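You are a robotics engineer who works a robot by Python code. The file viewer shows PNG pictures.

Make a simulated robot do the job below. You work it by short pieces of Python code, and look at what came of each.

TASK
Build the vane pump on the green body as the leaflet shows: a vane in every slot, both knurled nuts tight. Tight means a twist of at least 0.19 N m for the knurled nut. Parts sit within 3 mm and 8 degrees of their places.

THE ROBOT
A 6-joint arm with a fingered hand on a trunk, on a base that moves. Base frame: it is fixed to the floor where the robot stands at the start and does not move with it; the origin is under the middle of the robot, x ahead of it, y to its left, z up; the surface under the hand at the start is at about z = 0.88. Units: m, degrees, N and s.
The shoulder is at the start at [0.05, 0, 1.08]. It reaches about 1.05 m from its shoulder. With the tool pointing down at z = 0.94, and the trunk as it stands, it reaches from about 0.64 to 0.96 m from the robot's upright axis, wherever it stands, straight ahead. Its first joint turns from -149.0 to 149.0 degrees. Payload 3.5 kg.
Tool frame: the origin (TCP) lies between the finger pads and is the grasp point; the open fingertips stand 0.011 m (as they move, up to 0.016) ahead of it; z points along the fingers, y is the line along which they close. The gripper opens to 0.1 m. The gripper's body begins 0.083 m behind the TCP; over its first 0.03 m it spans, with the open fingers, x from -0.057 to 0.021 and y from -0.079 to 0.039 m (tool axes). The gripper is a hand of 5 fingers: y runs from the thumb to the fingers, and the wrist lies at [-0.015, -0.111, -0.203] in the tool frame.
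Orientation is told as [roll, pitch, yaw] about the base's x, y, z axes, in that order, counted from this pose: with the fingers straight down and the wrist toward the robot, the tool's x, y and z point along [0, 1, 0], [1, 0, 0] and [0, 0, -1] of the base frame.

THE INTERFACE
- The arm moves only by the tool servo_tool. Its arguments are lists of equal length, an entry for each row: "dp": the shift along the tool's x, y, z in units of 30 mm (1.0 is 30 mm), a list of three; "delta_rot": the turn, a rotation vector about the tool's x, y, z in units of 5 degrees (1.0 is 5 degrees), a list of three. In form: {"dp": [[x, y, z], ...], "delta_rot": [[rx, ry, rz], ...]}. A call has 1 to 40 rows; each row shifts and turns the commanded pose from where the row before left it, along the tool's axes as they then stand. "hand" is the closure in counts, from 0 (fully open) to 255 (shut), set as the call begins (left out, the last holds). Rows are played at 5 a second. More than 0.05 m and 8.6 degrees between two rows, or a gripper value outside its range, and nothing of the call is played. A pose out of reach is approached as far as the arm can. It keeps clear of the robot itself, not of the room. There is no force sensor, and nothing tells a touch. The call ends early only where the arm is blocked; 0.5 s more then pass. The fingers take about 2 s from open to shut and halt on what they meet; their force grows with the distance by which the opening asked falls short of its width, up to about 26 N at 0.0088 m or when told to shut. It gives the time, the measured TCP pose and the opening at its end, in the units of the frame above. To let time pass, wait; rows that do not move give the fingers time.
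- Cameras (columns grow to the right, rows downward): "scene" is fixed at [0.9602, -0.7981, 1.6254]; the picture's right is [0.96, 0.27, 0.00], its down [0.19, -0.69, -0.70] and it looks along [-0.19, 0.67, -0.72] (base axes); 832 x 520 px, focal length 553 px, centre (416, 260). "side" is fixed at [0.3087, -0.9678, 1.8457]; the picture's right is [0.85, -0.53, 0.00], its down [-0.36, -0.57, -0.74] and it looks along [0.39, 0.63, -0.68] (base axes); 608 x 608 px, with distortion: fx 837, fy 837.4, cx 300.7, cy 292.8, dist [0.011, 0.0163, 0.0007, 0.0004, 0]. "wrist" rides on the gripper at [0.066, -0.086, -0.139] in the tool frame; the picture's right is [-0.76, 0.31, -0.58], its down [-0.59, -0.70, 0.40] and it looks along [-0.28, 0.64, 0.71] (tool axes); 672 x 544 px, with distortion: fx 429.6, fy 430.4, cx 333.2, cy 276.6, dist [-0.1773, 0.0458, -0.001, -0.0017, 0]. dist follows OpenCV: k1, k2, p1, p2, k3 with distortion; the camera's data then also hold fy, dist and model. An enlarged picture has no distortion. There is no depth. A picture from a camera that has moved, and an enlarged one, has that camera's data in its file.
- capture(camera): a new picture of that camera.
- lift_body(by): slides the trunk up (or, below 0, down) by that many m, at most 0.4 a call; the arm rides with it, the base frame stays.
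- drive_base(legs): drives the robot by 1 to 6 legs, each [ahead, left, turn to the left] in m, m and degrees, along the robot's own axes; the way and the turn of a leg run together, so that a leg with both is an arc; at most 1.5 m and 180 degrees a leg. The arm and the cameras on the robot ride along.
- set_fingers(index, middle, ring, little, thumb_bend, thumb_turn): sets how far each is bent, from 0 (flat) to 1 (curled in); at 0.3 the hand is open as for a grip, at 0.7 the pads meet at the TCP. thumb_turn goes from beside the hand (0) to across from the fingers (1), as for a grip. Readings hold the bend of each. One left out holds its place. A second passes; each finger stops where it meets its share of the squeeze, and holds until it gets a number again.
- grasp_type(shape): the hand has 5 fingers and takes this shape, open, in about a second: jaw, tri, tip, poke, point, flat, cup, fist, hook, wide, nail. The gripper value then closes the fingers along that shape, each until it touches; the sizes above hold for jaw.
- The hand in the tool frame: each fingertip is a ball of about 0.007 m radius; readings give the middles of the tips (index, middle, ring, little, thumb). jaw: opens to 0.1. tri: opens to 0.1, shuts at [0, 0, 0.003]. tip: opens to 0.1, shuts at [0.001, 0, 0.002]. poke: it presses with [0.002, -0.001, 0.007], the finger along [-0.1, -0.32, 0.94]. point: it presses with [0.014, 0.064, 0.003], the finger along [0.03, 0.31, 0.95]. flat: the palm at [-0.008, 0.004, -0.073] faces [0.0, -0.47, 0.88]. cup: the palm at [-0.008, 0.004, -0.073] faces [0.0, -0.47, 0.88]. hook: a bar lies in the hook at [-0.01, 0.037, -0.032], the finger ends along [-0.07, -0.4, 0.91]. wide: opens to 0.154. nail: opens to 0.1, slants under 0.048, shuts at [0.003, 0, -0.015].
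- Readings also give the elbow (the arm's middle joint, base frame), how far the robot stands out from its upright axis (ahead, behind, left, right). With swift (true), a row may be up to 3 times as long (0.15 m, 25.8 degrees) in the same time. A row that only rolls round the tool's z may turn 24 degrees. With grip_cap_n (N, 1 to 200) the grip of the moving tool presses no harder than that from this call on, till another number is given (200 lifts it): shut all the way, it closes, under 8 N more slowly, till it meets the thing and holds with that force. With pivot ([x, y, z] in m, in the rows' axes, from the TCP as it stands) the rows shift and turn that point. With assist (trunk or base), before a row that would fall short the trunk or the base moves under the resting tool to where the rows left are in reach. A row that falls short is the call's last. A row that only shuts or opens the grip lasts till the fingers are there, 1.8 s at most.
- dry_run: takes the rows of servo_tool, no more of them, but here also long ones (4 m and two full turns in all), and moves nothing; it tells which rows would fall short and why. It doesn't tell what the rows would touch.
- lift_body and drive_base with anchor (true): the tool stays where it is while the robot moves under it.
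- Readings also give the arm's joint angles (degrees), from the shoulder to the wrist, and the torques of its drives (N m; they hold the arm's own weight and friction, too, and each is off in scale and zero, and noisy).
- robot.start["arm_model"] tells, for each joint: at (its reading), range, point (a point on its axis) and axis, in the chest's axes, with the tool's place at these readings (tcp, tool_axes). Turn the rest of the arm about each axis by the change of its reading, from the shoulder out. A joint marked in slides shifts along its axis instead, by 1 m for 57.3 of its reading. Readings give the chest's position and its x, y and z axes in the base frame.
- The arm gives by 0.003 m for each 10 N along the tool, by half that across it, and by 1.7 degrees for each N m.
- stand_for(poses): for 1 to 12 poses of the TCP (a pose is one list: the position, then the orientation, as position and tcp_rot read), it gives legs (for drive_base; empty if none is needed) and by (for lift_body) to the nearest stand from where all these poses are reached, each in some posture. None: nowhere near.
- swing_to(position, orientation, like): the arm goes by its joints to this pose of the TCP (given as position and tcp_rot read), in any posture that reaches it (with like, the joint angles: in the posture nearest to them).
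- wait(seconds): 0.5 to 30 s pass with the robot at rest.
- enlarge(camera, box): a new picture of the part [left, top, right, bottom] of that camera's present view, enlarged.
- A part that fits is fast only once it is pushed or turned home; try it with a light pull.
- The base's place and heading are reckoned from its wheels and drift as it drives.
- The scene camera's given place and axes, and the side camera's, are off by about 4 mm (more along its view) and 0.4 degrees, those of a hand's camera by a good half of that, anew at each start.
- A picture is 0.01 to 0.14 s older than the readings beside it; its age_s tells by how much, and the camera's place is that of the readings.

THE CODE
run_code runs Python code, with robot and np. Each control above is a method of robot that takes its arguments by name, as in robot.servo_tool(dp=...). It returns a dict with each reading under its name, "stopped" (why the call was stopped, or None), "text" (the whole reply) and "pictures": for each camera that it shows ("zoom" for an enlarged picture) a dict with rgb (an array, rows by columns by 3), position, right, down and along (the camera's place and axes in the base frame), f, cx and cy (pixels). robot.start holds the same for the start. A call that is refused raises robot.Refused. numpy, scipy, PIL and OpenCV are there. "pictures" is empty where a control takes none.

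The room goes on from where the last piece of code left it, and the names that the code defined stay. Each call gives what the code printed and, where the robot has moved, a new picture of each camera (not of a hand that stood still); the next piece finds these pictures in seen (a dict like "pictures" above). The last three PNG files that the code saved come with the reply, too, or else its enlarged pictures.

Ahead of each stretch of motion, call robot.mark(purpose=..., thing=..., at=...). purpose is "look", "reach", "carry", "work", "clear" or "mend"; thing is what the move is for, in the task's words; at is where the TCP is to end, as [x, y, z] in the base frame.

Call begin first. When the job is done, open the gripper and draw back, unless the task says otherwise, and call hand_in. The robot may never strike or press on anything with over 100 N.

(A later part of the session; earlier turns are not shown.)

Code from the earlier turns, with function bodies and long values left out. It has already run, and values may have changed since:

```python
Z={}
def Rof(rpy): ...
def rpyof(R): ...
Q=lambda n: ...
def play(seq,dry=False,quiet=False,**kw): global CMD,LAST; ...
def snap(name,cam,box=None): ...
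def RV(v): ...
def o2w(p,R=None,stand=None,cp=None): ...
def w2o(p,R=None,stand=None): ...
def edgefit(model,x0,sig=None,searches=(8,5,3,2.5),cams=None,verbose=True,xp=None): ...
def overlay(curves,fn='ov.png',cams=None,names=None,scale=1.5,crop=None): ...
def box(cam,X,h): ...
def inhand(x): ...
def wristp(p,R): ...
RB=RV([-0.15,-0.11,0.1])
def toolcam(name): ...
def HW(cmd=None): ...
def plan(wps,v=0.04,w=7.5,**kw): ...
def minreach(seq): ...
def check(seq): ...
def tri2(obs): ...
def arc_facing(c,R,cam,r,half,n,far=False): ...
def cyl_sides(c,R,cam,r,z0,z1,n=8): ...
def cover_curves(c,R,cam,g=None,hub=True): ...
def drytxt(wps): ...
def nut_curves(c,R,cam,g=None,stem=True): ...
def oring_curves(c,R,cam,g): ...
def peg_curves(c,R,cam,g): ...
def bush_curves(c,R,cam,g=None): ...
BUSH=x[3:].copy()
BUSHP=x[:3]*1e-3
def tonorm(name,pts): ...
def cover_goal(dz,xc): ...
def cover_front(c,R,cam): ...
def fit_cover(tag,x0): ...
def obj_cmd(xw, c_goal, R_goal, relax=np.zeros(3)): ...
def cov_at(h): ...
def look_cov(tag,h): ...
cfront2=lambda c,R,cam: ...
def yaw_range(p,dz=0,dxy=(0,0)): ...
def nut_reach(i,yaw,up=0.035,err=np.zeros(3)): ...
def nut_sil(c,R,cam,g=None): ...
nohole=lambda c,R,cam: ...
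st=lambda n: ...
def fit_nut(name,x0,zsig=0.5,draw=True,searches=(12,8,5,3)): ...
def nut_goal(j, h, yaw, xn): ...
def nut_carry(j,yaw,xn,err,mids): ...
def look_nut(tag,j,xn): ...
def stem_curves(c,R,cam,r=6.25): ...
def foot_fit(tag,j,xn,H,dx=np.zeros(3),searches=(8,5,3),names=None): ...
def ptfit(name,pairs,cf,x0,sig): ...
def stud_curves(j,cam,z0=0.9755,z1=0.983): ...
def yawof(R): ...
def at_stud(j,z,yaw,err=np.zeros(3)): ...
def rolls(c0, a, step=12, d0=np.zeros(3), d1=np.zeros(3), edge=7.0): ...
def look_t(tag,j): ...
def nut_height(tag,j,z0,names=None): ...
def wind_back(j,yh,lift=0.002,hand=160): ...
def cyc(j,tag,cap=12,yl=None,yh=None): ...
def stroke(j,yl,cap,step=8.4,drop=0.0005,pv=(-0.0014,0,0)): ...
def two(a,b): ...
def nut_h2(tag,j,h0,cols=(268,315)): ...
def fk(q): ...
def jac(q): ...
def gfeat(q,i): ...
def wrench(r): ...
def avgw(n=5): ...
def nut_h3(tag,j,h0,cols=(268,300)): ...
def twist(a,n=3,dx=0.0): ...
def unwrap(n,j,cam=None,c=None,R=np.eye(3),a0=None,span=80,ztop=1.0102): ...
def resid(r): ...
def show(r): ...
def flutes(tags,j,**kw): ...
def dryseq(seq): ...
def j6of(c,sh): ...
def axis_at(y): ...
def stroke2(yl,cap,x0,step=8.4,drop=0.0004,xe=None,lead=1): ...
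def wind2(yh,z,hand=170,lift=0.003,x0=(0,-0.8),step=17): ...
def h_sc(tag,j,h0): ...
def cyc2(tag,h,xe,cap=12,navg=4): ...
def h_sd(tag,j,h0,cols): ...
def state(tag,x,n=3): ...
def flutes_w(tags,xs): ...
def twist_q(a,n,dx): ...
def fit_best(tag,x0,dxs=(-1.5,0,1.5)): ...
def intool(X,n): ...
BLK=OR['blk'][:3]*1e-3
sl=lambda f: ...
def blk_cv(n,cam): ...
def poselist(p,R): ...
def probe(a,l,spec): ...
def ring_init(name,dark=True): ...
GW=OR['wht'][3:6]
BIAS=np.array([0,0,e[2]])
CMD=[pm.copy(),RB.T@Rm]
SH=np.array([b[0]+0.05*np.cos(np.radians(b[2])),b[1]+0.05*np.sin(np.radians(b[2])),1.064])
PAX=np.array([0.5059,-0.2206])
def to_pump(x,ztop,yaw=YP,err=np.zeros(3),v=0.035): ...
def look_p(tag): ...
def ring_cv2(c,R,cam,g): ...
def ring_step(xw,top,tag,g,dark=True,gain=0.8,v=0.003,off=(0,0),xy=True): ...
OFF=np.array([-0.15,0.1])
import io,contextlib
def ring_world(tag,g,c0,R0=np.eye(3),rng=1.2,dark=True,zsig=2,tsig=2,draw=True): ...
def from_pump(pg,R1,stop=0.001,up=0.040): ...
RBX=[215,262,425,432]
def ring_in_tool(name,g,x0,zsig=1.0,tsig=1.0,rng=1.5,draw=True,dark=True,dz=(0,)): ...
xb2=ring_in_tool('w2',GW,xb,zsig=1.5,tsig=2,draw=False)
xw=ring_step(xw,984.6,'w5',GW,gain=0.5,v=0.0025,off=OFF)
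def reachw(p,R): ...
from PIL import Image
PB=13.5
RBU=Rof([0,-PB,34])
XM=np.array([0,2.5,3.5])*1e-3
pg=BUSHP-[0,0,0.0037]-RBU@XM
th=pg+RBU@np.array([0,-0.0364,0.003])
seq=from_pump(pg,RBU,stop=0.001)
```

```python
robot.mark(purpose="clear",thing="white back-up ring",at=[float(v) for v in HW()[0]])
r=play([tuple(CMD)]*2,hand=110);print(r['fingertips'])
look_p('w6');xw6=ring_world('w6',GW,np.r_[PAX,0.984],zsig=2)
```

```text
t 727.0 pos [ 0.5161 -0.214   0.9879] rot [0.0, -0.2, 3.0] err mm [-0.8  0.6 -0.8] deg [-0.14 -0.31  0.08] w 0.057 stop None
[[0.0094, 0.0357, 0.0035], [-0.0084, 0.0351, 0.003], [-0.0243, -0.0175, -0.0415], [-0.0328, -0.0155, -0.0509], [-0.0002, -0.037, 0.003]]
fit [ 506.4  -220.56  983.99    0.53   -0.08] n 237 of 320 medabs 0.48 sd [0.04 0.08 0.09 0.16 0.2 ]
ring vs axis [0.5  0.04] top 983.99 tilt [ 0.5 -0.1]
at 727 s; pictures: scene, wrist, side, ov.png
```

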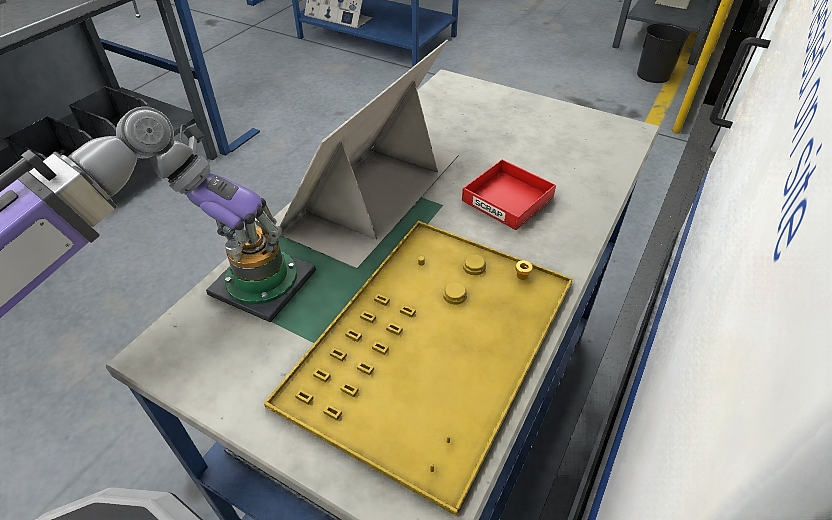

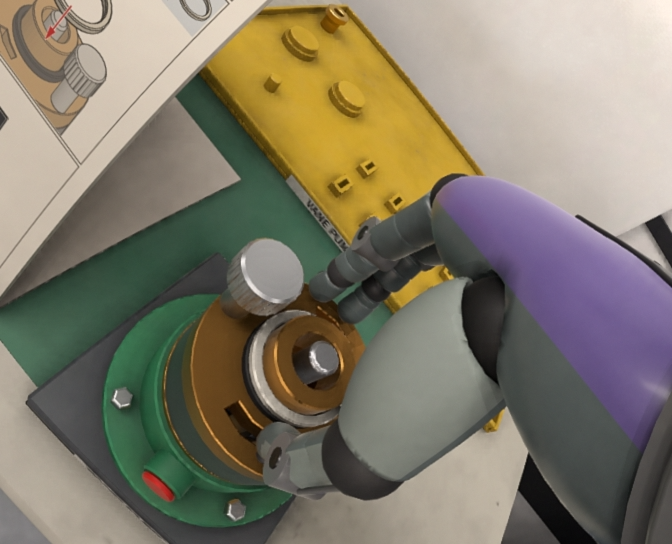

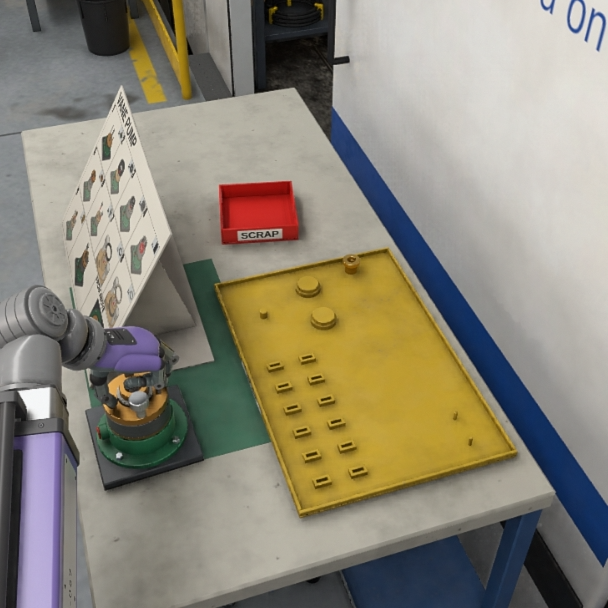

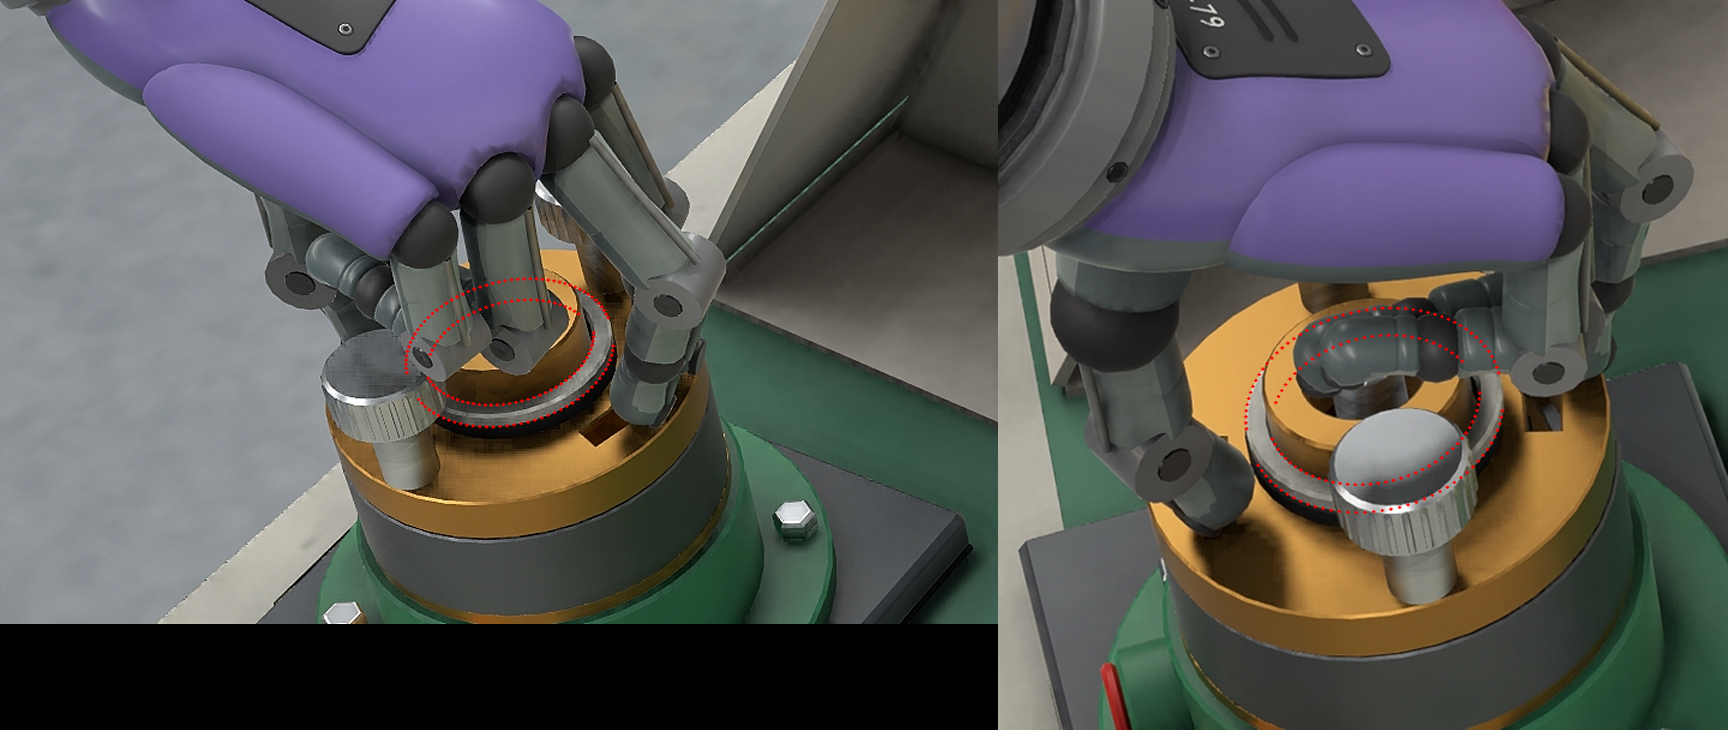

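```python
seq=from_pump(pg,RBU,stop=0.001)
robot.mark(purpose="reach",thing="brass bush",at=[float(v) for v in pg])
r=play(seq);print(r['fingertips'])
snap('b1','wrist',RBX);snap('b1sc','scene',box('scene',BUSHP,70));snap('b1sd','side',box('side',BUSHP,51))
H=HW();cb=H[1].T@(BUSHP-H[0])*1e3;Rb=H[1].T
print(cb,Rb[:,2])
def tilt_of(Rrel):
    # x3,x4 so that inhand() has this up axis
    u=Rrel[:,2];a=np.cross([0,0,-1.],u);s=np.linalg.norm(a);return np.degrees(np.arcsin(s))*a[:2]/max(s,1e-9)
x0=np.r_[cb,tilt_of(Rb),0];print(x0,inhand(x0)[1][:,2])
q=toolcam('b1');overlay([('b1',cv) for cv in bush_curves(*inhand(x0),q)],'ov.png',cams={'b1':q},scale=1.3)
```

```text
23 (np.float64(0.05203191914587295), (12, 0)) 0.5003027695856437
t 732.7 pos [ 0.9648 -0.0839  0.9114] rot [0.0, -13.6, 33.0] err mm [-0.5  2.3 -0.7] deg [-0.1  -0.19  0.08] w 0.057 stop None
[[0.0094, 0.0357, 0.0035], [-0.0084, 0.0351, 0.003], [-0.0242, -0.0171, -0.0415], [-0.0331, -0.0155, -0.0491], [-0.0002, -0.037, 0.003]]
[-0.      3.1303  0.8746] [-0.      0.2334 -0.9724]
[-0.      3.1303  0.8746 13.5     0.      0.    ] [-0.      0.2334 -0.9724]
at 733 s; pictures: scene, wrist, side, ov.png
```

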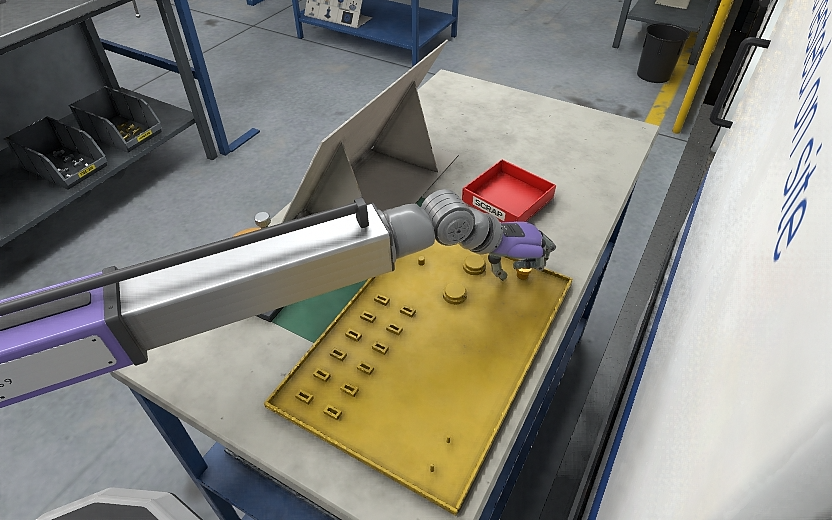

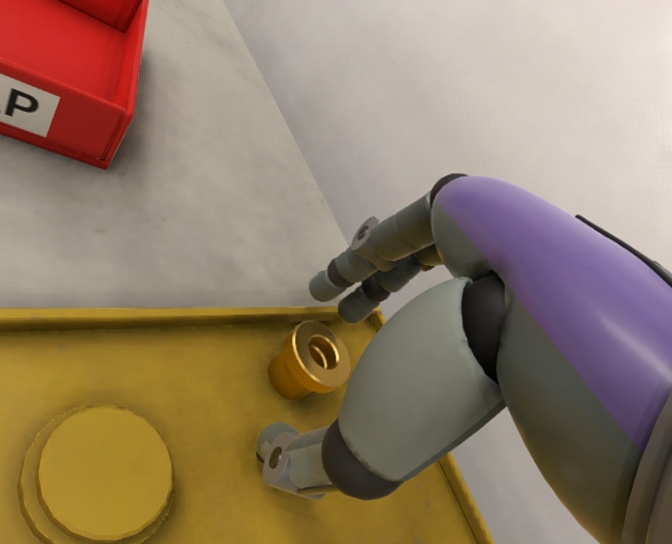

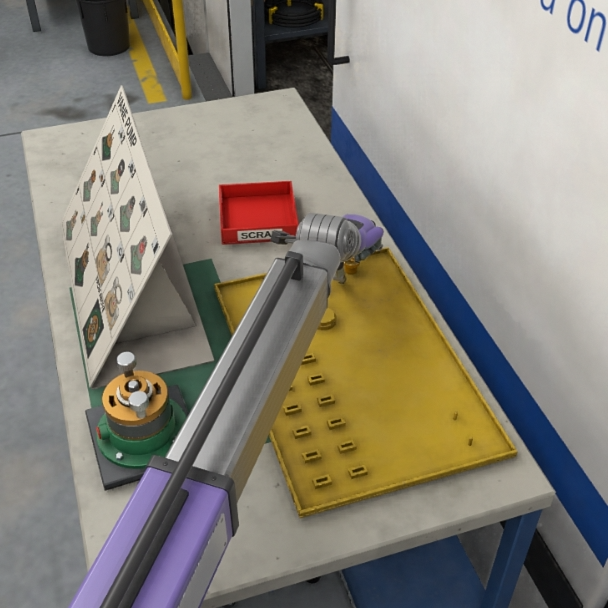

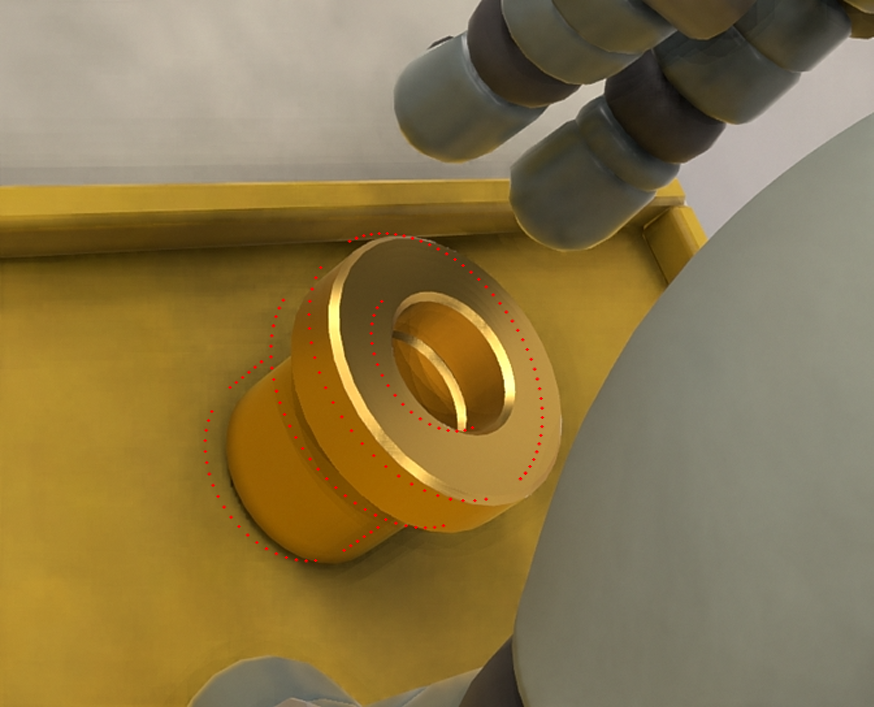

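```python
def bush_cv2(c,R,cam,g=None):
    Rf,Tf,Ri,Rs,Ht=BUSH if g is None else g;up=R[:,2]*1e-3
    return [arc_facing(c-up*.3,R,cam,Rf-.25,88,40,True),arc_facing(c-up*(Tf-.5),R,cam,Rf-.1,75,30),arc_facing(c,R,cam,Ri+.6,80,20),arc_facing(c-up*(Ht-.5),R,cam,Rs-.1,80,24)]+cyl_sides(c,R,cam,Rs,-Ht+1,-Ht+10,8)+cyl_sides(c,R,cam,Rf,-Tf+1,-1,5)
def bush_in_tool(name,x0,zsig=1.5,tsig=1.0,rng=1.5,draw=True,dz=(0,),fn=None):
    fn=fn or bush_cv2
    q=toolcam(name);mm=lambda x:[(name,cv) for cv in fn(*inhand(np.r_[x,0]),q)];out=[];x0=np.array(x0)[:5]
    for d in[(a,b,c,0,0) for a,b in[(0,0),(rng,0),(-rng,0),(0,rng),(0,-rng)] for c in dz]:
        s=io.StringIO()
        with contextlib.redirect_stdout(s): x=edgefit(mm,x0+d,sig=[3,3,zsig,tsig,tsig],cams={name:q},searches=(7,4,3),xp=x0)
        t=s.getvalue();n=int(t.split(' n ')[1].split()[0]);med=float(t.split('medabs ')[1].split()[0]);out.append((n/(0.4+med),t,x))
    out.sort(key=lambda a:-a[0])
    for o in out[:3]: print(o[1].strip())
    x=out[0][2]
    if draw: overlay(mm(x),'ov.png',cams={name:q},scale=1.3)
    return np.r_[x,0]
xq=bush_in_tool('b1',x0+[-1.5,-0.5,-0.5,0,0,0],dz=(-1.5,0,1.5))
Image.fromarray(np.hstack([np.array(Image.fromarray(Z[n]['rgb']).resize((int(Z[n]['rgb'].shape[1]*600/Z[n]['rgb'].shape[0]),600))) for n in['b1sc','b1sd']])).save('a.png')
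```

```text
fit [-1.09  2.67 -1.54 13.87  0.16] n 139 of 140 medabs 0.34 sd [0.07 0.09 0.16 0.13 0.12]
fit [-1.09  2.67 -1.55 13.88  0.17] n 139 of 140 medabs 0.34 sd [0.07 0.09 0.16 0.13 0.12]
fit [-1.14  2.74 -1.44 13.78  0.12] n 139 of 140 medabs 0.35 sd [0.07 0.09 0.16 0.14 0.12]
at 733 s; pictures: ov.png, a.png
```

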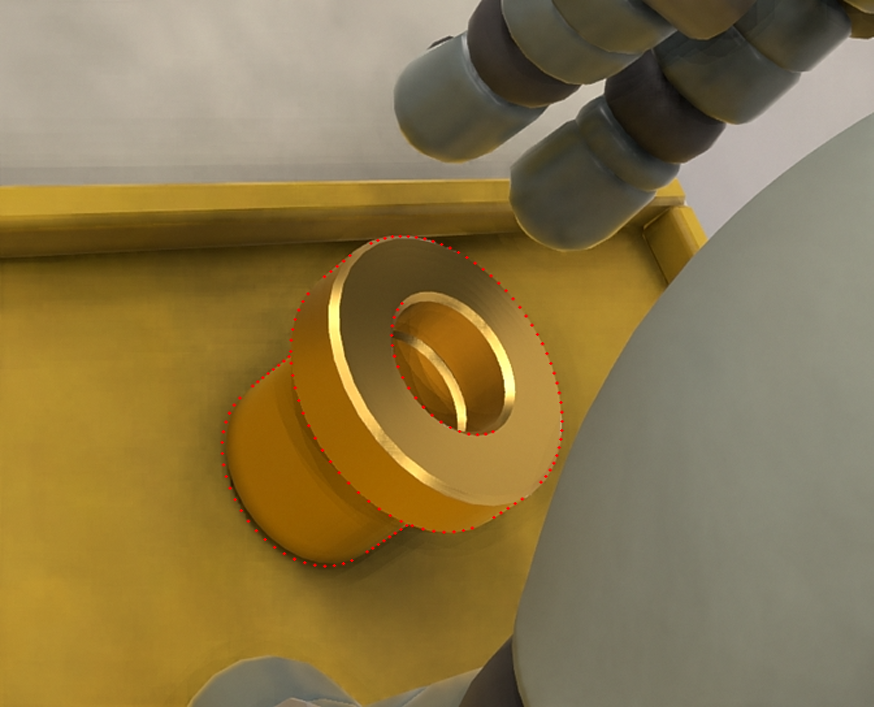

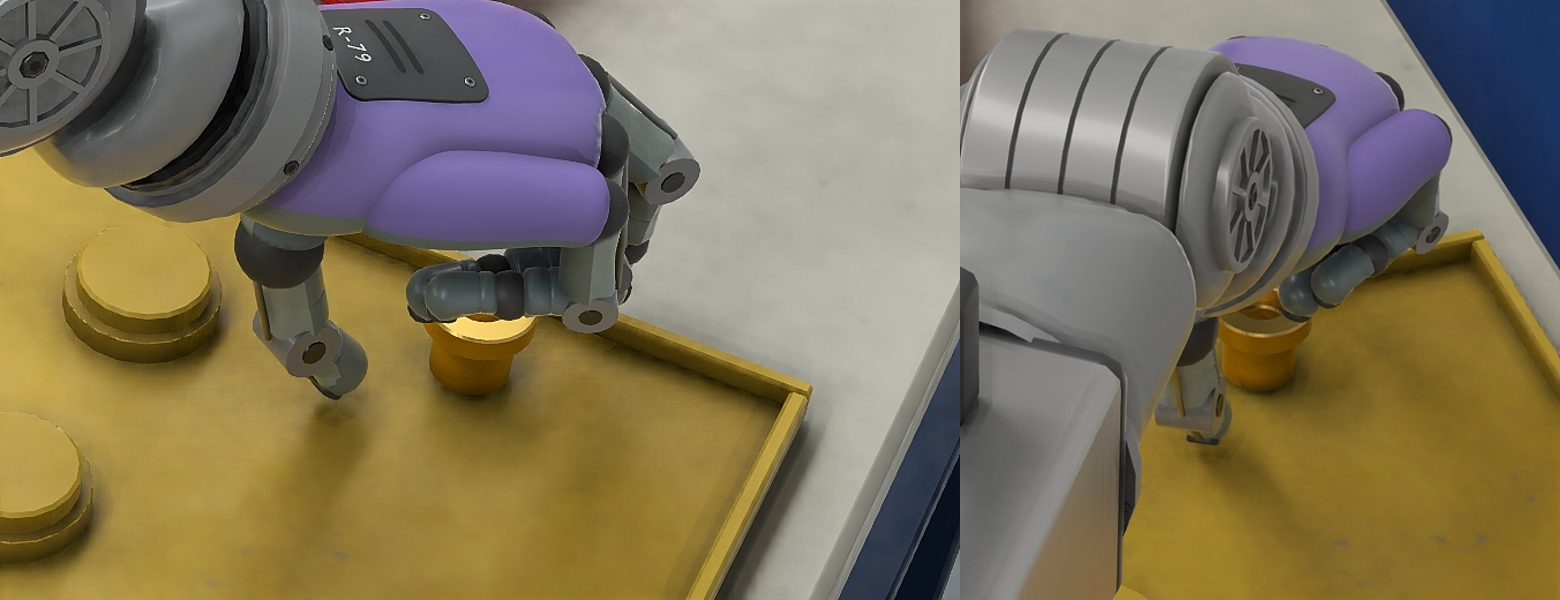

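```python
for n in['b1sc','b1sd','w6sc','w6sd']: print(n,Z[n]['rgb'].shape)
def cr(n,c,h=40,s=6):
    a=Z[n]['rgb'];x,y=int(c[0]),int(c[1]);return np.array(Image.fromarray(a[y-h:y+h,x-h:x+h]).resize((2*h*s,2*h*s),Image.BICUBIC))
s1=Z['b1sc']['rgb'].shape[0]/600;s2=Z['b1sd']['rgb'].shape[0]/600
C={'b1sc':(int(315*s1),int(351*s1)),'b1sd':(int((1220-960)*s2),int(411*s2)),'w6sc':(int(293/1.2),int(283/1.2)),'w6sd':(int((1175-998)/1.2),int(465/1.2))}
print(C)
Image.fromarray(np.hstack([cr(n,c,30,6) for n,c in C.items()])).save('a.png')
```

```text
b1sc (520, 832, 3)
b1sd (608, 608, 3)
w6sc (520, 832, 3)
w6sd (608, 608, 3)
{'b1sc': (273, 304), 'b1sd': (263, 416), 'w6sc': (244, 235), 'w6sd': (147, 387)}
at 733 s; pictures: a.png
```

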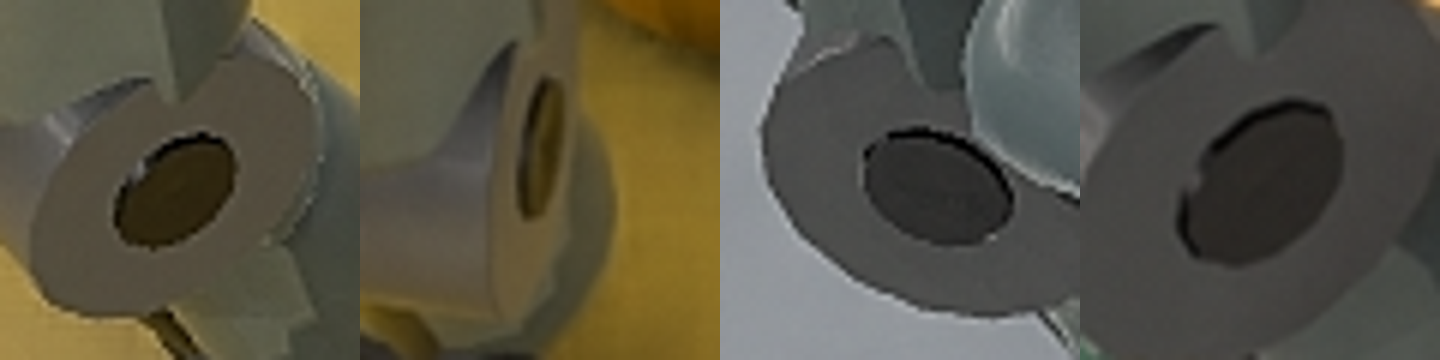

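```python
P_={'b1sc':(175,191),'b1sd':(543-360,148),'w6sc':(938-720,186),'w6sd':(1260-1080,183)}
uv={n:(C[n][0]-30+P_[n][0]/6,C[n][1]-30+P_[n][1]/6) for n in C}
Xb,e1=tri2([(n,uv[n]) for n in['b1sc','b1sd']]);Xw,e2=tri2([(n,uv[n]) for n in['w6sc','w6sd']]);print(Xb,e1,Xw,e2)
# hand pose at w6 from the white ring seen in both frames at w4/w5 and the readings
Hw=HW(Z['w6']['cmd']);print('dot in tool, by cmd',Hw[1].T@(Xw-Hw[0])*1e3)
xr6=ring_in_tool('w6',GW,np.array([0.5,-3.3,3.8,0,0]),zsig=1.5,tsig=1,draw=False)
Hw2=(xw6[:3]*1e-3-Hw[1]@xr6[:3]*1e-3,Hw[1]);dot=Hw2[1].T@(Xw-Hw2[0]);print('dot in tool, by ring',dot*1e3)
H=HW();pb=Xb-H[1]@dot;print('hand err',(pb-H[0])*1e3,'bush in tool',H[1].T@(BUSHP-pb)*1e3)
dot=Hw[1].T@(Xw-Hw[0]);pb=Xb-H[1]@dot;print('hand err',(pb-H[0])*1e3,'bush in tool',H[1].T@(BUSHP-pb)*1e3)
def bush_world(tag,c0,R0=np.eye(3),rng=1.0,zsig=2,tsig=2,draw=True,names=None,fn=None):
    fn=fn or bush_cv2
    names=names or [tag+'sc',tag+'sd'];cams={n:Q(n) for n in names}
    m=lambda x:[(n,cv) for n in names for cv in fn(x[:3]*1e-3,RV([x[3],x[4],0]),cams[n])]
    t0=np.degrees([-R0[1,2],R0[0,2]]);out=[]
    for d in[(0,0,0),(rng,0,0),(-rng,0,0),(0,rng,0),(0,-rng,0),(0,0,1.2),(0,0,-1.2),(rng,-rng,1),(-rng,rng,-1)]:
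        s=io.StringIO()
        with contextlib.redirect_stdout(s): x=edgefit(m,np.r_[c0*1e3+d,t0],sig=[3,3,zsig,tsig,tsig],cams=cams,searches=(5,3,2.5),xp=np.r_[c0*1e3,t0])
        t=s.getvalue();n=int(t.split(' n ')[1].split()[0]);med=float(t.split('medabs ')[1].split()[0]);out.append((n/(0.4+med),t,x))
    out.sort(key=lambda a:-a[0]);x=out[0][2]
    for o in out[:2]: print(o[1].strip())
    if draw: overlay(m(x),'ov.png',cams=cams,scale=1.2)
    R=RV([x[3],x[4],0]);tip=x[:3]-26*R[:,2]
    print('top vs axis',np.round(x[:2]-PAX*1e3,2),'top %.2f'%x[2],'tilt',np.round(x[3:],1),'tip vs axis',np.round(tip[:2]-PAX*1e3,2),'tip z %.1f'%tip[2]);return x
bush_world('',BUSHP,names=['bs','bd'])
```

```text
[ 0.9193 -0.1181  0.9165] [np.float64(0.06), np.float64(0.06)] [ 0.4647 -0.2336  1.0052] [np.float64(0.07), np.float64(0.07)]
dot in tool, by cmd [-10.1742 -45.6923 -17.1173]
fit [ 0.88 -3.38  4.95 -0.23  0.96] n 97 of 130 medabs 0.53 sd [0.08 0.12 0.21 0.23 0.3 ]
dot in tool, by ring [ -9.2038 -45.8865 -16.2267]
hand err [-1.4558  0.876  -0.0237] bush in tool [-1.5403  3.8331  1.0189]
hand err [-1.9826  1.6911 -0.935 ] bush in tool [-2.5107  4.0273  0.1284]
fit [958.49 -82.53 911.24   0.42   0.3 ] n 274 of 280 medabs 0.59 sd [0.04 0.09 0.09 0.17 0.14]
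fit [958.49 -82.53 911.24   0.42   0.3 ] n 274 of 280 medabs 0.59 sd [0.04 0.09 0.09 0.17 0.14]
top vs axis [452.59 138.07] top 911.24 tilt [0.4 0.3] tip vs axis [452.45 138.27] tip z 885.2
at 733 s; pictures: ov.png
```

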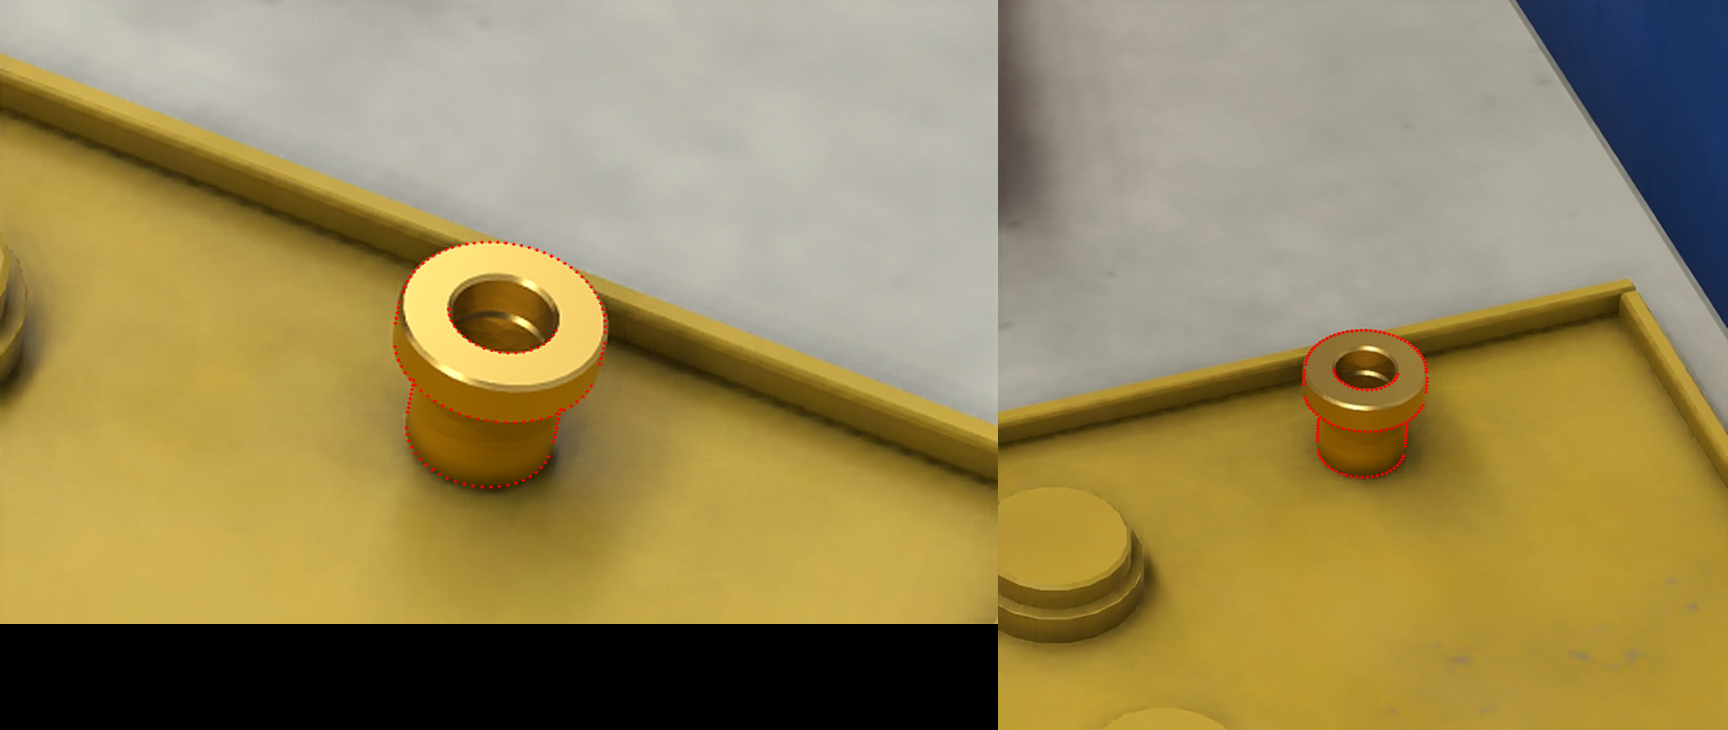

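```python
d=CMD[1]@np.array([-1.8,0.4,0.7])*1e-3
c1=(CMD[0]+d,CMD[1]);check([c1])
robot.mark(purpose="reach",thing="brass bush",at=[float(v) for v in HW(c1)[0]])
r=play([c1]*6,hand=255,grip_cap_n=7)
print(r['fingertips'])
snap('b2','wrist',RBX);xq2=bush_in_tool('b2',np.r_[0.7,2.3,-2,13.8,0,0],dz=(-1.5,0,1.5),tsig=3)
```

```text
t 734.4 pos [ 0.9652 -0.0856  0.909 ] rot [0.0, -13.6, 33.0] err mm [-1.6  1.8 -2.5] deg [-0.1  -0.19  0.08] w 0.0199 stop None
[[0.0084, 0.015, 0.0044], [-0.0086, 0.0141, 0.0029], [-0.0242, -0.0171, -0.0415], [-0.0331, -0.0155, -0.0491], [0.0001, -0.0232, 0.0037]]
fit [-1.97  2.83 -1.79 11.86  2.19] n 60 of 140 medabs 0.77 sd [0.13 0.16 0.23 0.35 0.29]
fit [ 1.12  4.4  -2.74 14.68 -3.5 ] n 58 of 140 medabs 0.86 sd [0.15 0.18 0.29 0.31 0.29]
fit [-1.3   1.42 -2.33 11.15 -1.34] n 61 of 140 medabs 0.97 sd [0.13 0.17 0.25 0.32 0.36]
at 734 s; pictures: scene, wrist, side, ov.png
```

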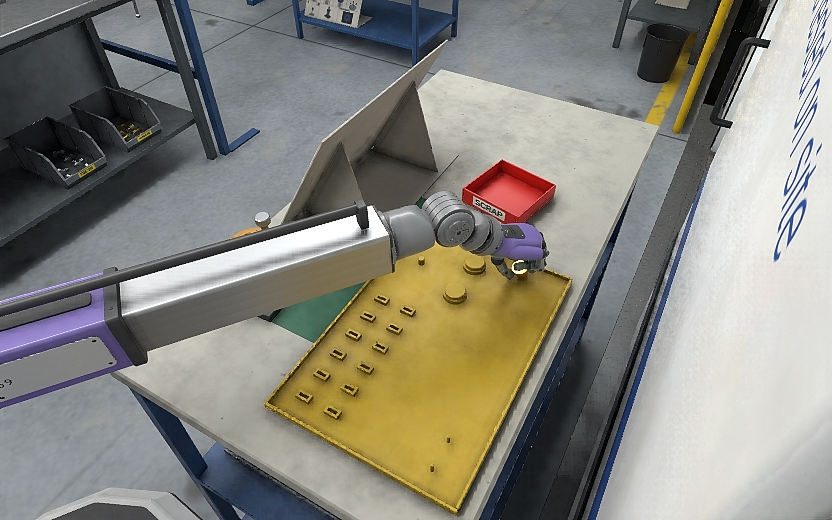

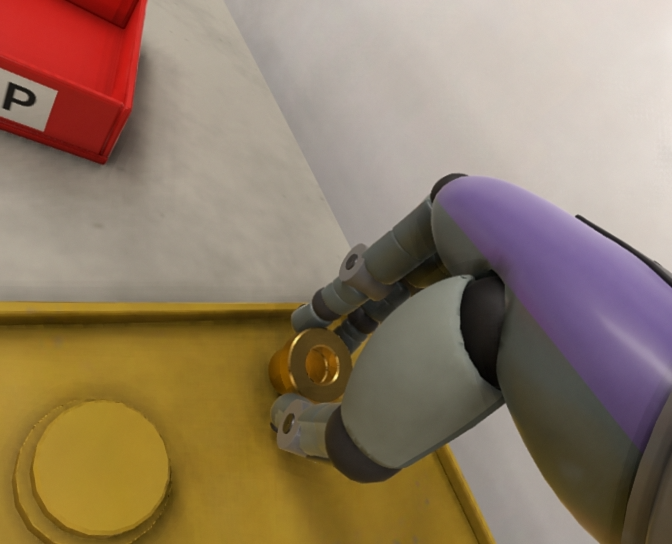

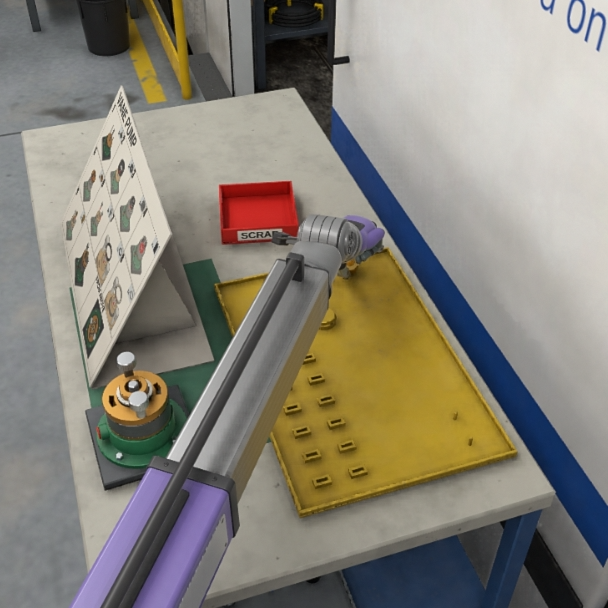

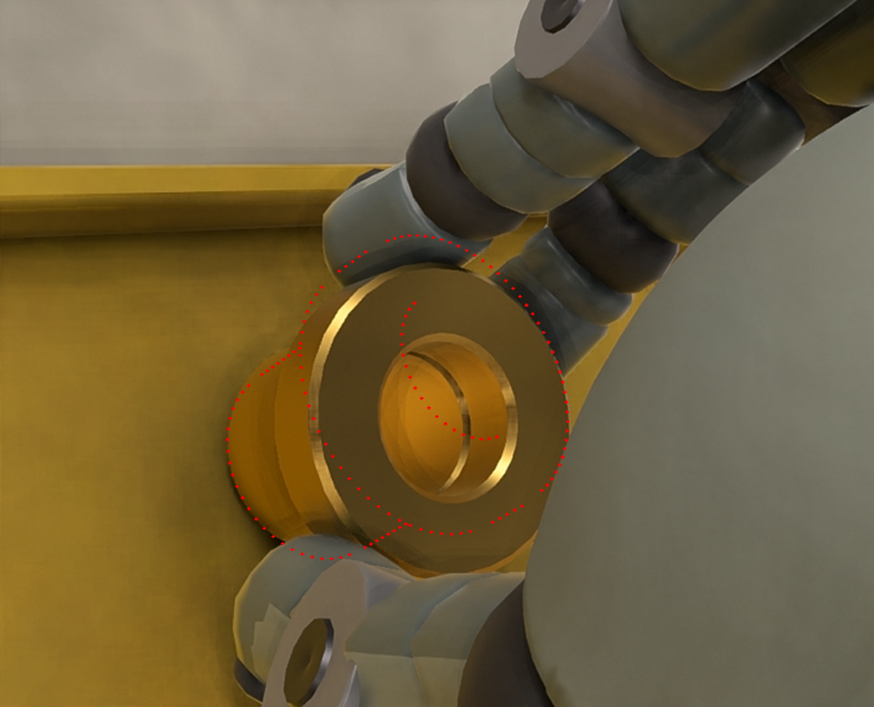

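```python
xq2=bush_in_tool('b2',np.r_[0.7,-3.5,-4,0,0,0],dz=(-1.5,0,1.5),tsig=4,zsig=2)
xq2=bush_in_tool('b2',xq2,dz=(-1,0,1),tsig=4,zsig=2,rng=0.8)
snap('b2sc','scene',box('scene',BUSHP,70));snap('b2sd','side',box('side',BUSHP,51))
Image.fromarray(np.hstack([np.array(Image.fromarray(Z[n]['rgb']).resize((int(Z[n]['rgb'].shape[1]*600/Z[n]['rgb'].shape[0]),600))) for n in['b2sc','b2sd']])).save('a.png')
```

```text
fit [-0.78 -5.1  -5.3  -7.67  2.16] n 116 of 140 medabs 0.47 sd [0.08 0.1  0.17 0.16 0.14]
fit [-0.49 -5.07 -5.67 -3.7   1.11] n 85 of 140 medabs 0.87 sd [0.1  0.14 0.24 0.24 0.23]
fit [-1.07 -4.35 -4.28 -4.96  1.93] n 97 of 140 medabs 1.14 sd [0.12 0.16 0.29 0.21 0.2 ]
fit [-0.87 -5.02 -5.12 -7.8   2.27] n 114 of 140 medabs 0.44 sd [0.08 0.1  0.17 0.15 0.14]
fit [-0.87 -5.01 -5.11 -7.83  2.29] n 115 of 140 medabs 0.45 sd [0.08 0.1  0.17 0.15 0.14]
fit [-0.85 -5.02 -5.13 -7.82  2.28] n 115 of 140 medabs 0.47 sd [0.08 0.1  0.17 0.15 0.14]
at 734 s; pictures: ov.png, a.png
```

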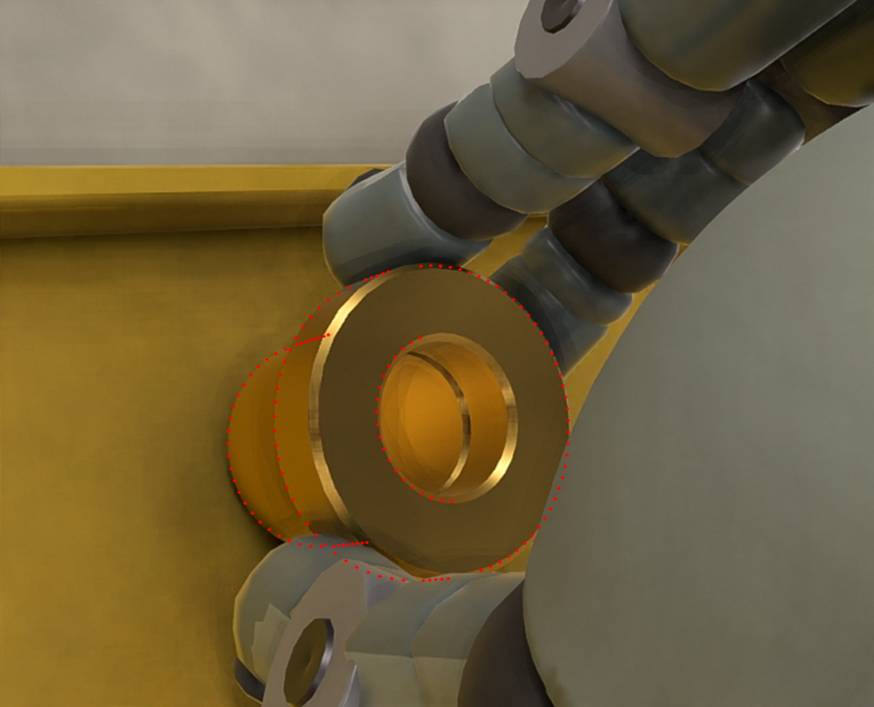

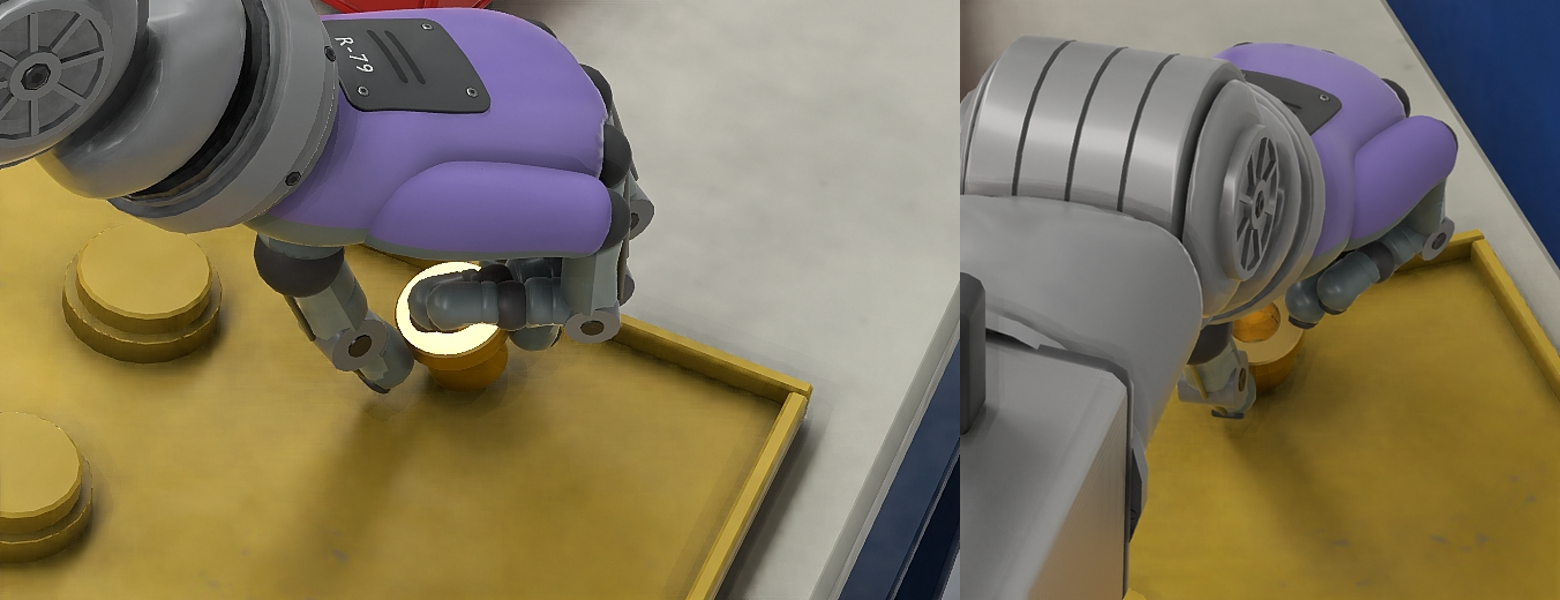

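```python
robot.mark(purpose="carry",thing="brass bush",at=[0.5059,-0.2206,1.03])
p0,R0_=HW()
seq=plan([(p0+[-0.002,-0.002,0.012],R0_),(p0+[-0.012,-0.012,0.03],Rof([0,-10,33]))],v=0.007,w=2,ease=False);check(seq);print(len(seq),max(np.linalg.norm(wristp(p,R)-SH) for p,R in seq))
r=play(seq);print(r['fingertips'])
snap('b3','wrist',RBX);xq3=bush_in_tool('b3',xq2,dz=(-1.5,0,1.5),tsig=4,zsig=2)
```

```text
6 0.8057755122517294
t 736.0 pos [ 0.9552 -0.0981  0.9398] rot [-0.2, -10.1, 32.1] err mm [ 0.6  1.1 -1.7] deg [-0.26 -0.3   0.14] w 0.0178 stop None
[[0.0092, 0.0144, 0.0039], [-0.0076, 0.0121, 0.0025], [-0.0223, -0.0202, -0.0536], [-0.0332, -0.0165, -0.0618], [-0.0008, -0.0219, 0.0032]]
fit [-2.84 -0.98 -2.7  -7.37  1.56] n 107 of 140 medabs 0.74 sd [0.09 0.12 0.21 0.18 0.18]
fit [  0.38  -4.9   -6.44 -11.33   2.13] n 88 of 140 medabs 0.65 sd [0.1  0.14 0.24 0.24 0.34]
fit [ -0.53  -3.65  -4.86 -12.45  -2.11] n 99 of 140 medabs 0.80 sd [0.11 0.14 0.21 0.2  0.18]
at 736 s; pictures: scene, wrist, side, ov.png
```

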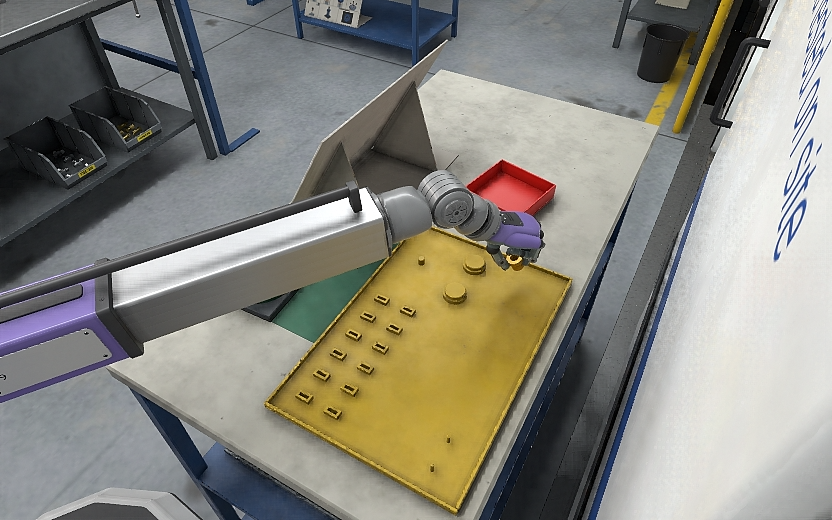

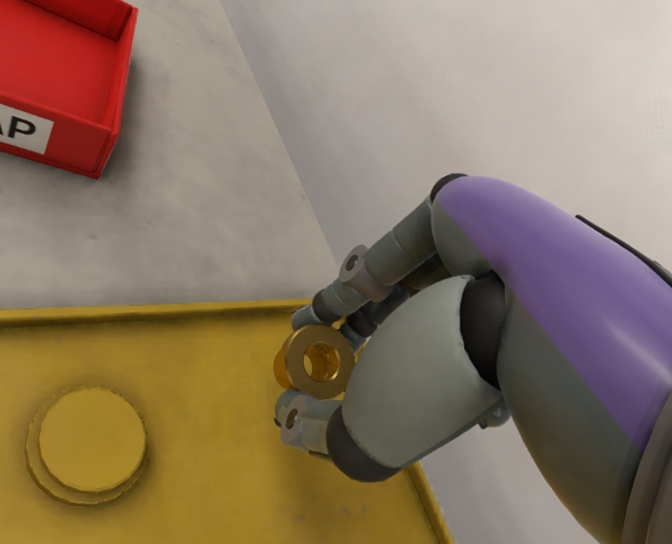

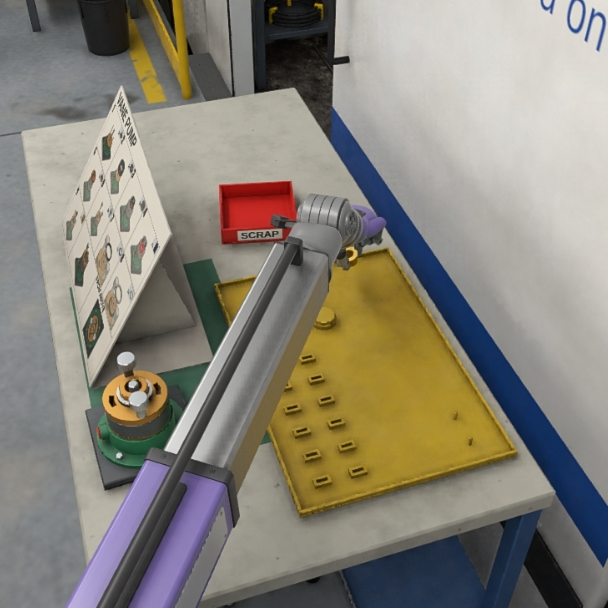

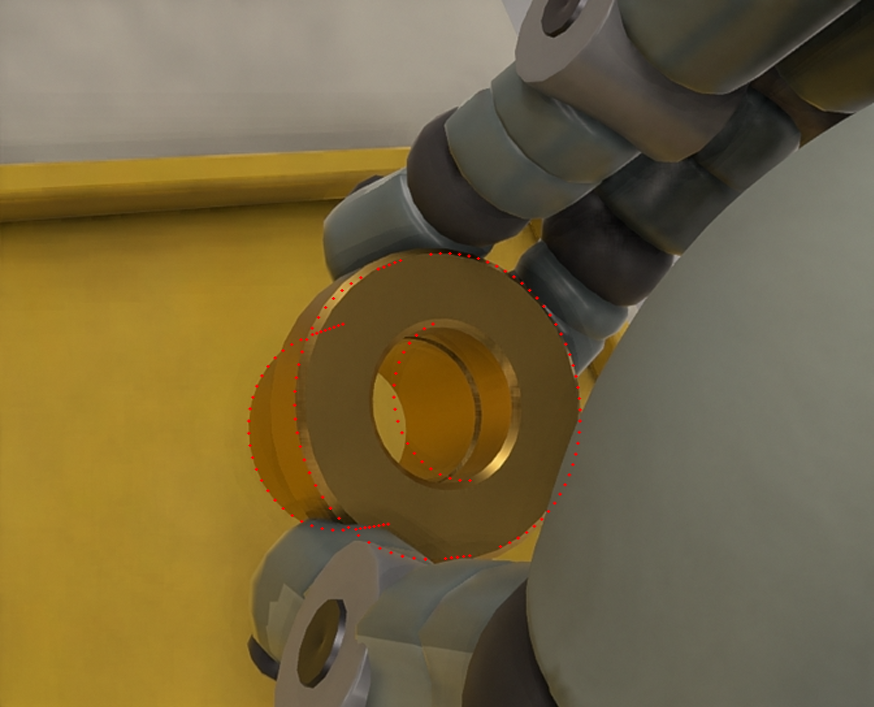

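```python
def circ(c,R,r,n=36):
    a=np.linspace(0,2*np.pi,n,endpoint=False);return c+(np.outer(np.cos(a),R[:,0])+np.outer(np.sin(a),R[:,1]))*r*1e-3
def circc(c,R,r,n=72): 
    o=circ(c,R,r,n);return np.vstack([o,o[:1]])
def bcf(x,q):
    c,R=inhand(np.r_[x[:5],0]);up=R[:,2]*1e-3
    return [circc(c-up*.3,R,14.55),circc(c,R,7.85),circc(c-up*25.5,R,10.5),circc(c-up*7.2,R,14.68),circc(c-up*25.5,R,7.3)]
S=1.3
pairs=[(0,np.array([(400,259),(445,253),(500,270),(545,310),(575,370),(543,520),(490,552)])/S),(1,np.array([(370,400),(400,335),(440,321),(490,345),(520,415),(500,470),(455,489),(405,470)])/S),(2,np.array([(250,430),(262,375),(268,485),(298,518)])/S),(3,np.array([(271,380),(285,340)])/S),(4,np.array([(400,410),(406,440),(388,382)])/S)]
x3=ptfit('b3',pairs,bcf,np.r_[-0.5,-4,-6,-15,5],[3,3,3,10,10])
xq3=bush_in_tool('b3',x3,tsig=3,zsig=2,rng=0.6)
snap('b3sc','scene',box('scene',HW()[0],70));snap('b3sd','side',box('side',HW()[0],51))
Image.fromarray(np.hstack([np.array(Image.fromarray(Z[n]['rgb']).resize((int(Z[n]['rgb'].shape[1]*600/Z[n]['rgb'].shape[0]),600))) for n in['b3sc','b3sd']])).save('a.png')
```

```text
[  0.58  -5.03  -6.83 -12.36  -3.33] [ 2.2  0.8  0.2  0.4  1.6  1.4  2.8  0.5  0.1  0.5  2.9  0.5  2.9  0.2  2.8  0.5  1.   1.8  0.2  3.1  2.1  1.8  1.1  0.3  0.4 -0.3 -0.3  0.3 -0.8]
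Traceback (most recent call last):
  File "code17", line 36, in edgefit
    for n,pts in model(x):
                 ~~~~~^^^
  File "code269", line 6, in <lambda>
    q=toolcam(name);mm=lambda x:[(name,cv) for cv in fn(*inhand(np.r_[x,0]),q)];out=[];x0=np.array(x0)[:5]
                                                     ~~^^^^^^^^^^^^^^^^^^^^^^^
  File "code269", line 3, in bush_cv2
    return [arc_facing(c-up*.3,R,cam,Rf-.25,88,40,True),arc_facing(c-up*(Tf-.5),R,cam,Rf-.1,75,30),arc_facing(c,R,cam,Ri+.6,80,20),arc_facing(c-up*(Ht-.5),R,cam,Rs-.1,80,24)]+cyl_sides(c,R,cam,Rs,-Ht+1,-Ht+10,8)+cyl_sides(c,R,cam,Rf,-Tf+1,-1,5)
            ~~~~~~~~~~^^^^^^^^^^^^^^^^^^^^^^^^^^^^^^^^^
  File "code141", line 3, in arc_facing
    d=R.T@(cam['position']-c);a=np.degrees(np.arctan2(d[1],d[0]))+(180 if far else 0);return circ(c,r*1e-3,R,a0=a-half,a1=a+half,n=n)
                                                                                             ~~~~^^^^^^^^^^^^^^^^^^^^^^^^^^^^^^^^^^^^
TypeError: circ() got an unexpected keyword argument 'a0'
at 736 s; pictures: none, as the robot has not moved
```

```python
import linecache,re
def circc(c,R,r,n=72):
    a=np.linspace(0,2*np.pi,n+1);return c+(np.outer(np.cos(a),R[:,0])+np.outer(np.sin(a),R[:,1]))*r*1e-3
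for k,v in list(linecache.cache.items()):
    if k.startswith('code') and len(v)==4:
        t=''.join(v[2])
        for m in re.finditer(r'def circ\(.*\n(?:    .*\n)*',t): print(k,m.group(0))
```

```text
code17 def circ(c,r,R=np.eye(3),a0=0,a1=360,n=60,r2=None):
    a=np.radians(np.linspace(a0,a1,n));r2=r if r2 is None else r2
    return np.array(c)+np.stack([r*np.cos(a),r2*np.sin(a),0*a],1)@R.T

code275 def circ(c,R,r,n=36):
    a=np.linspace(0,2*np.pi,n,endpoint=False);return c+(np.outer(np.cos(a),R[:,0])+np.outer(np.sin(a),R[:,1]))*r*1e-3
at 736 s; pictures: none, as the robot has not moved
```

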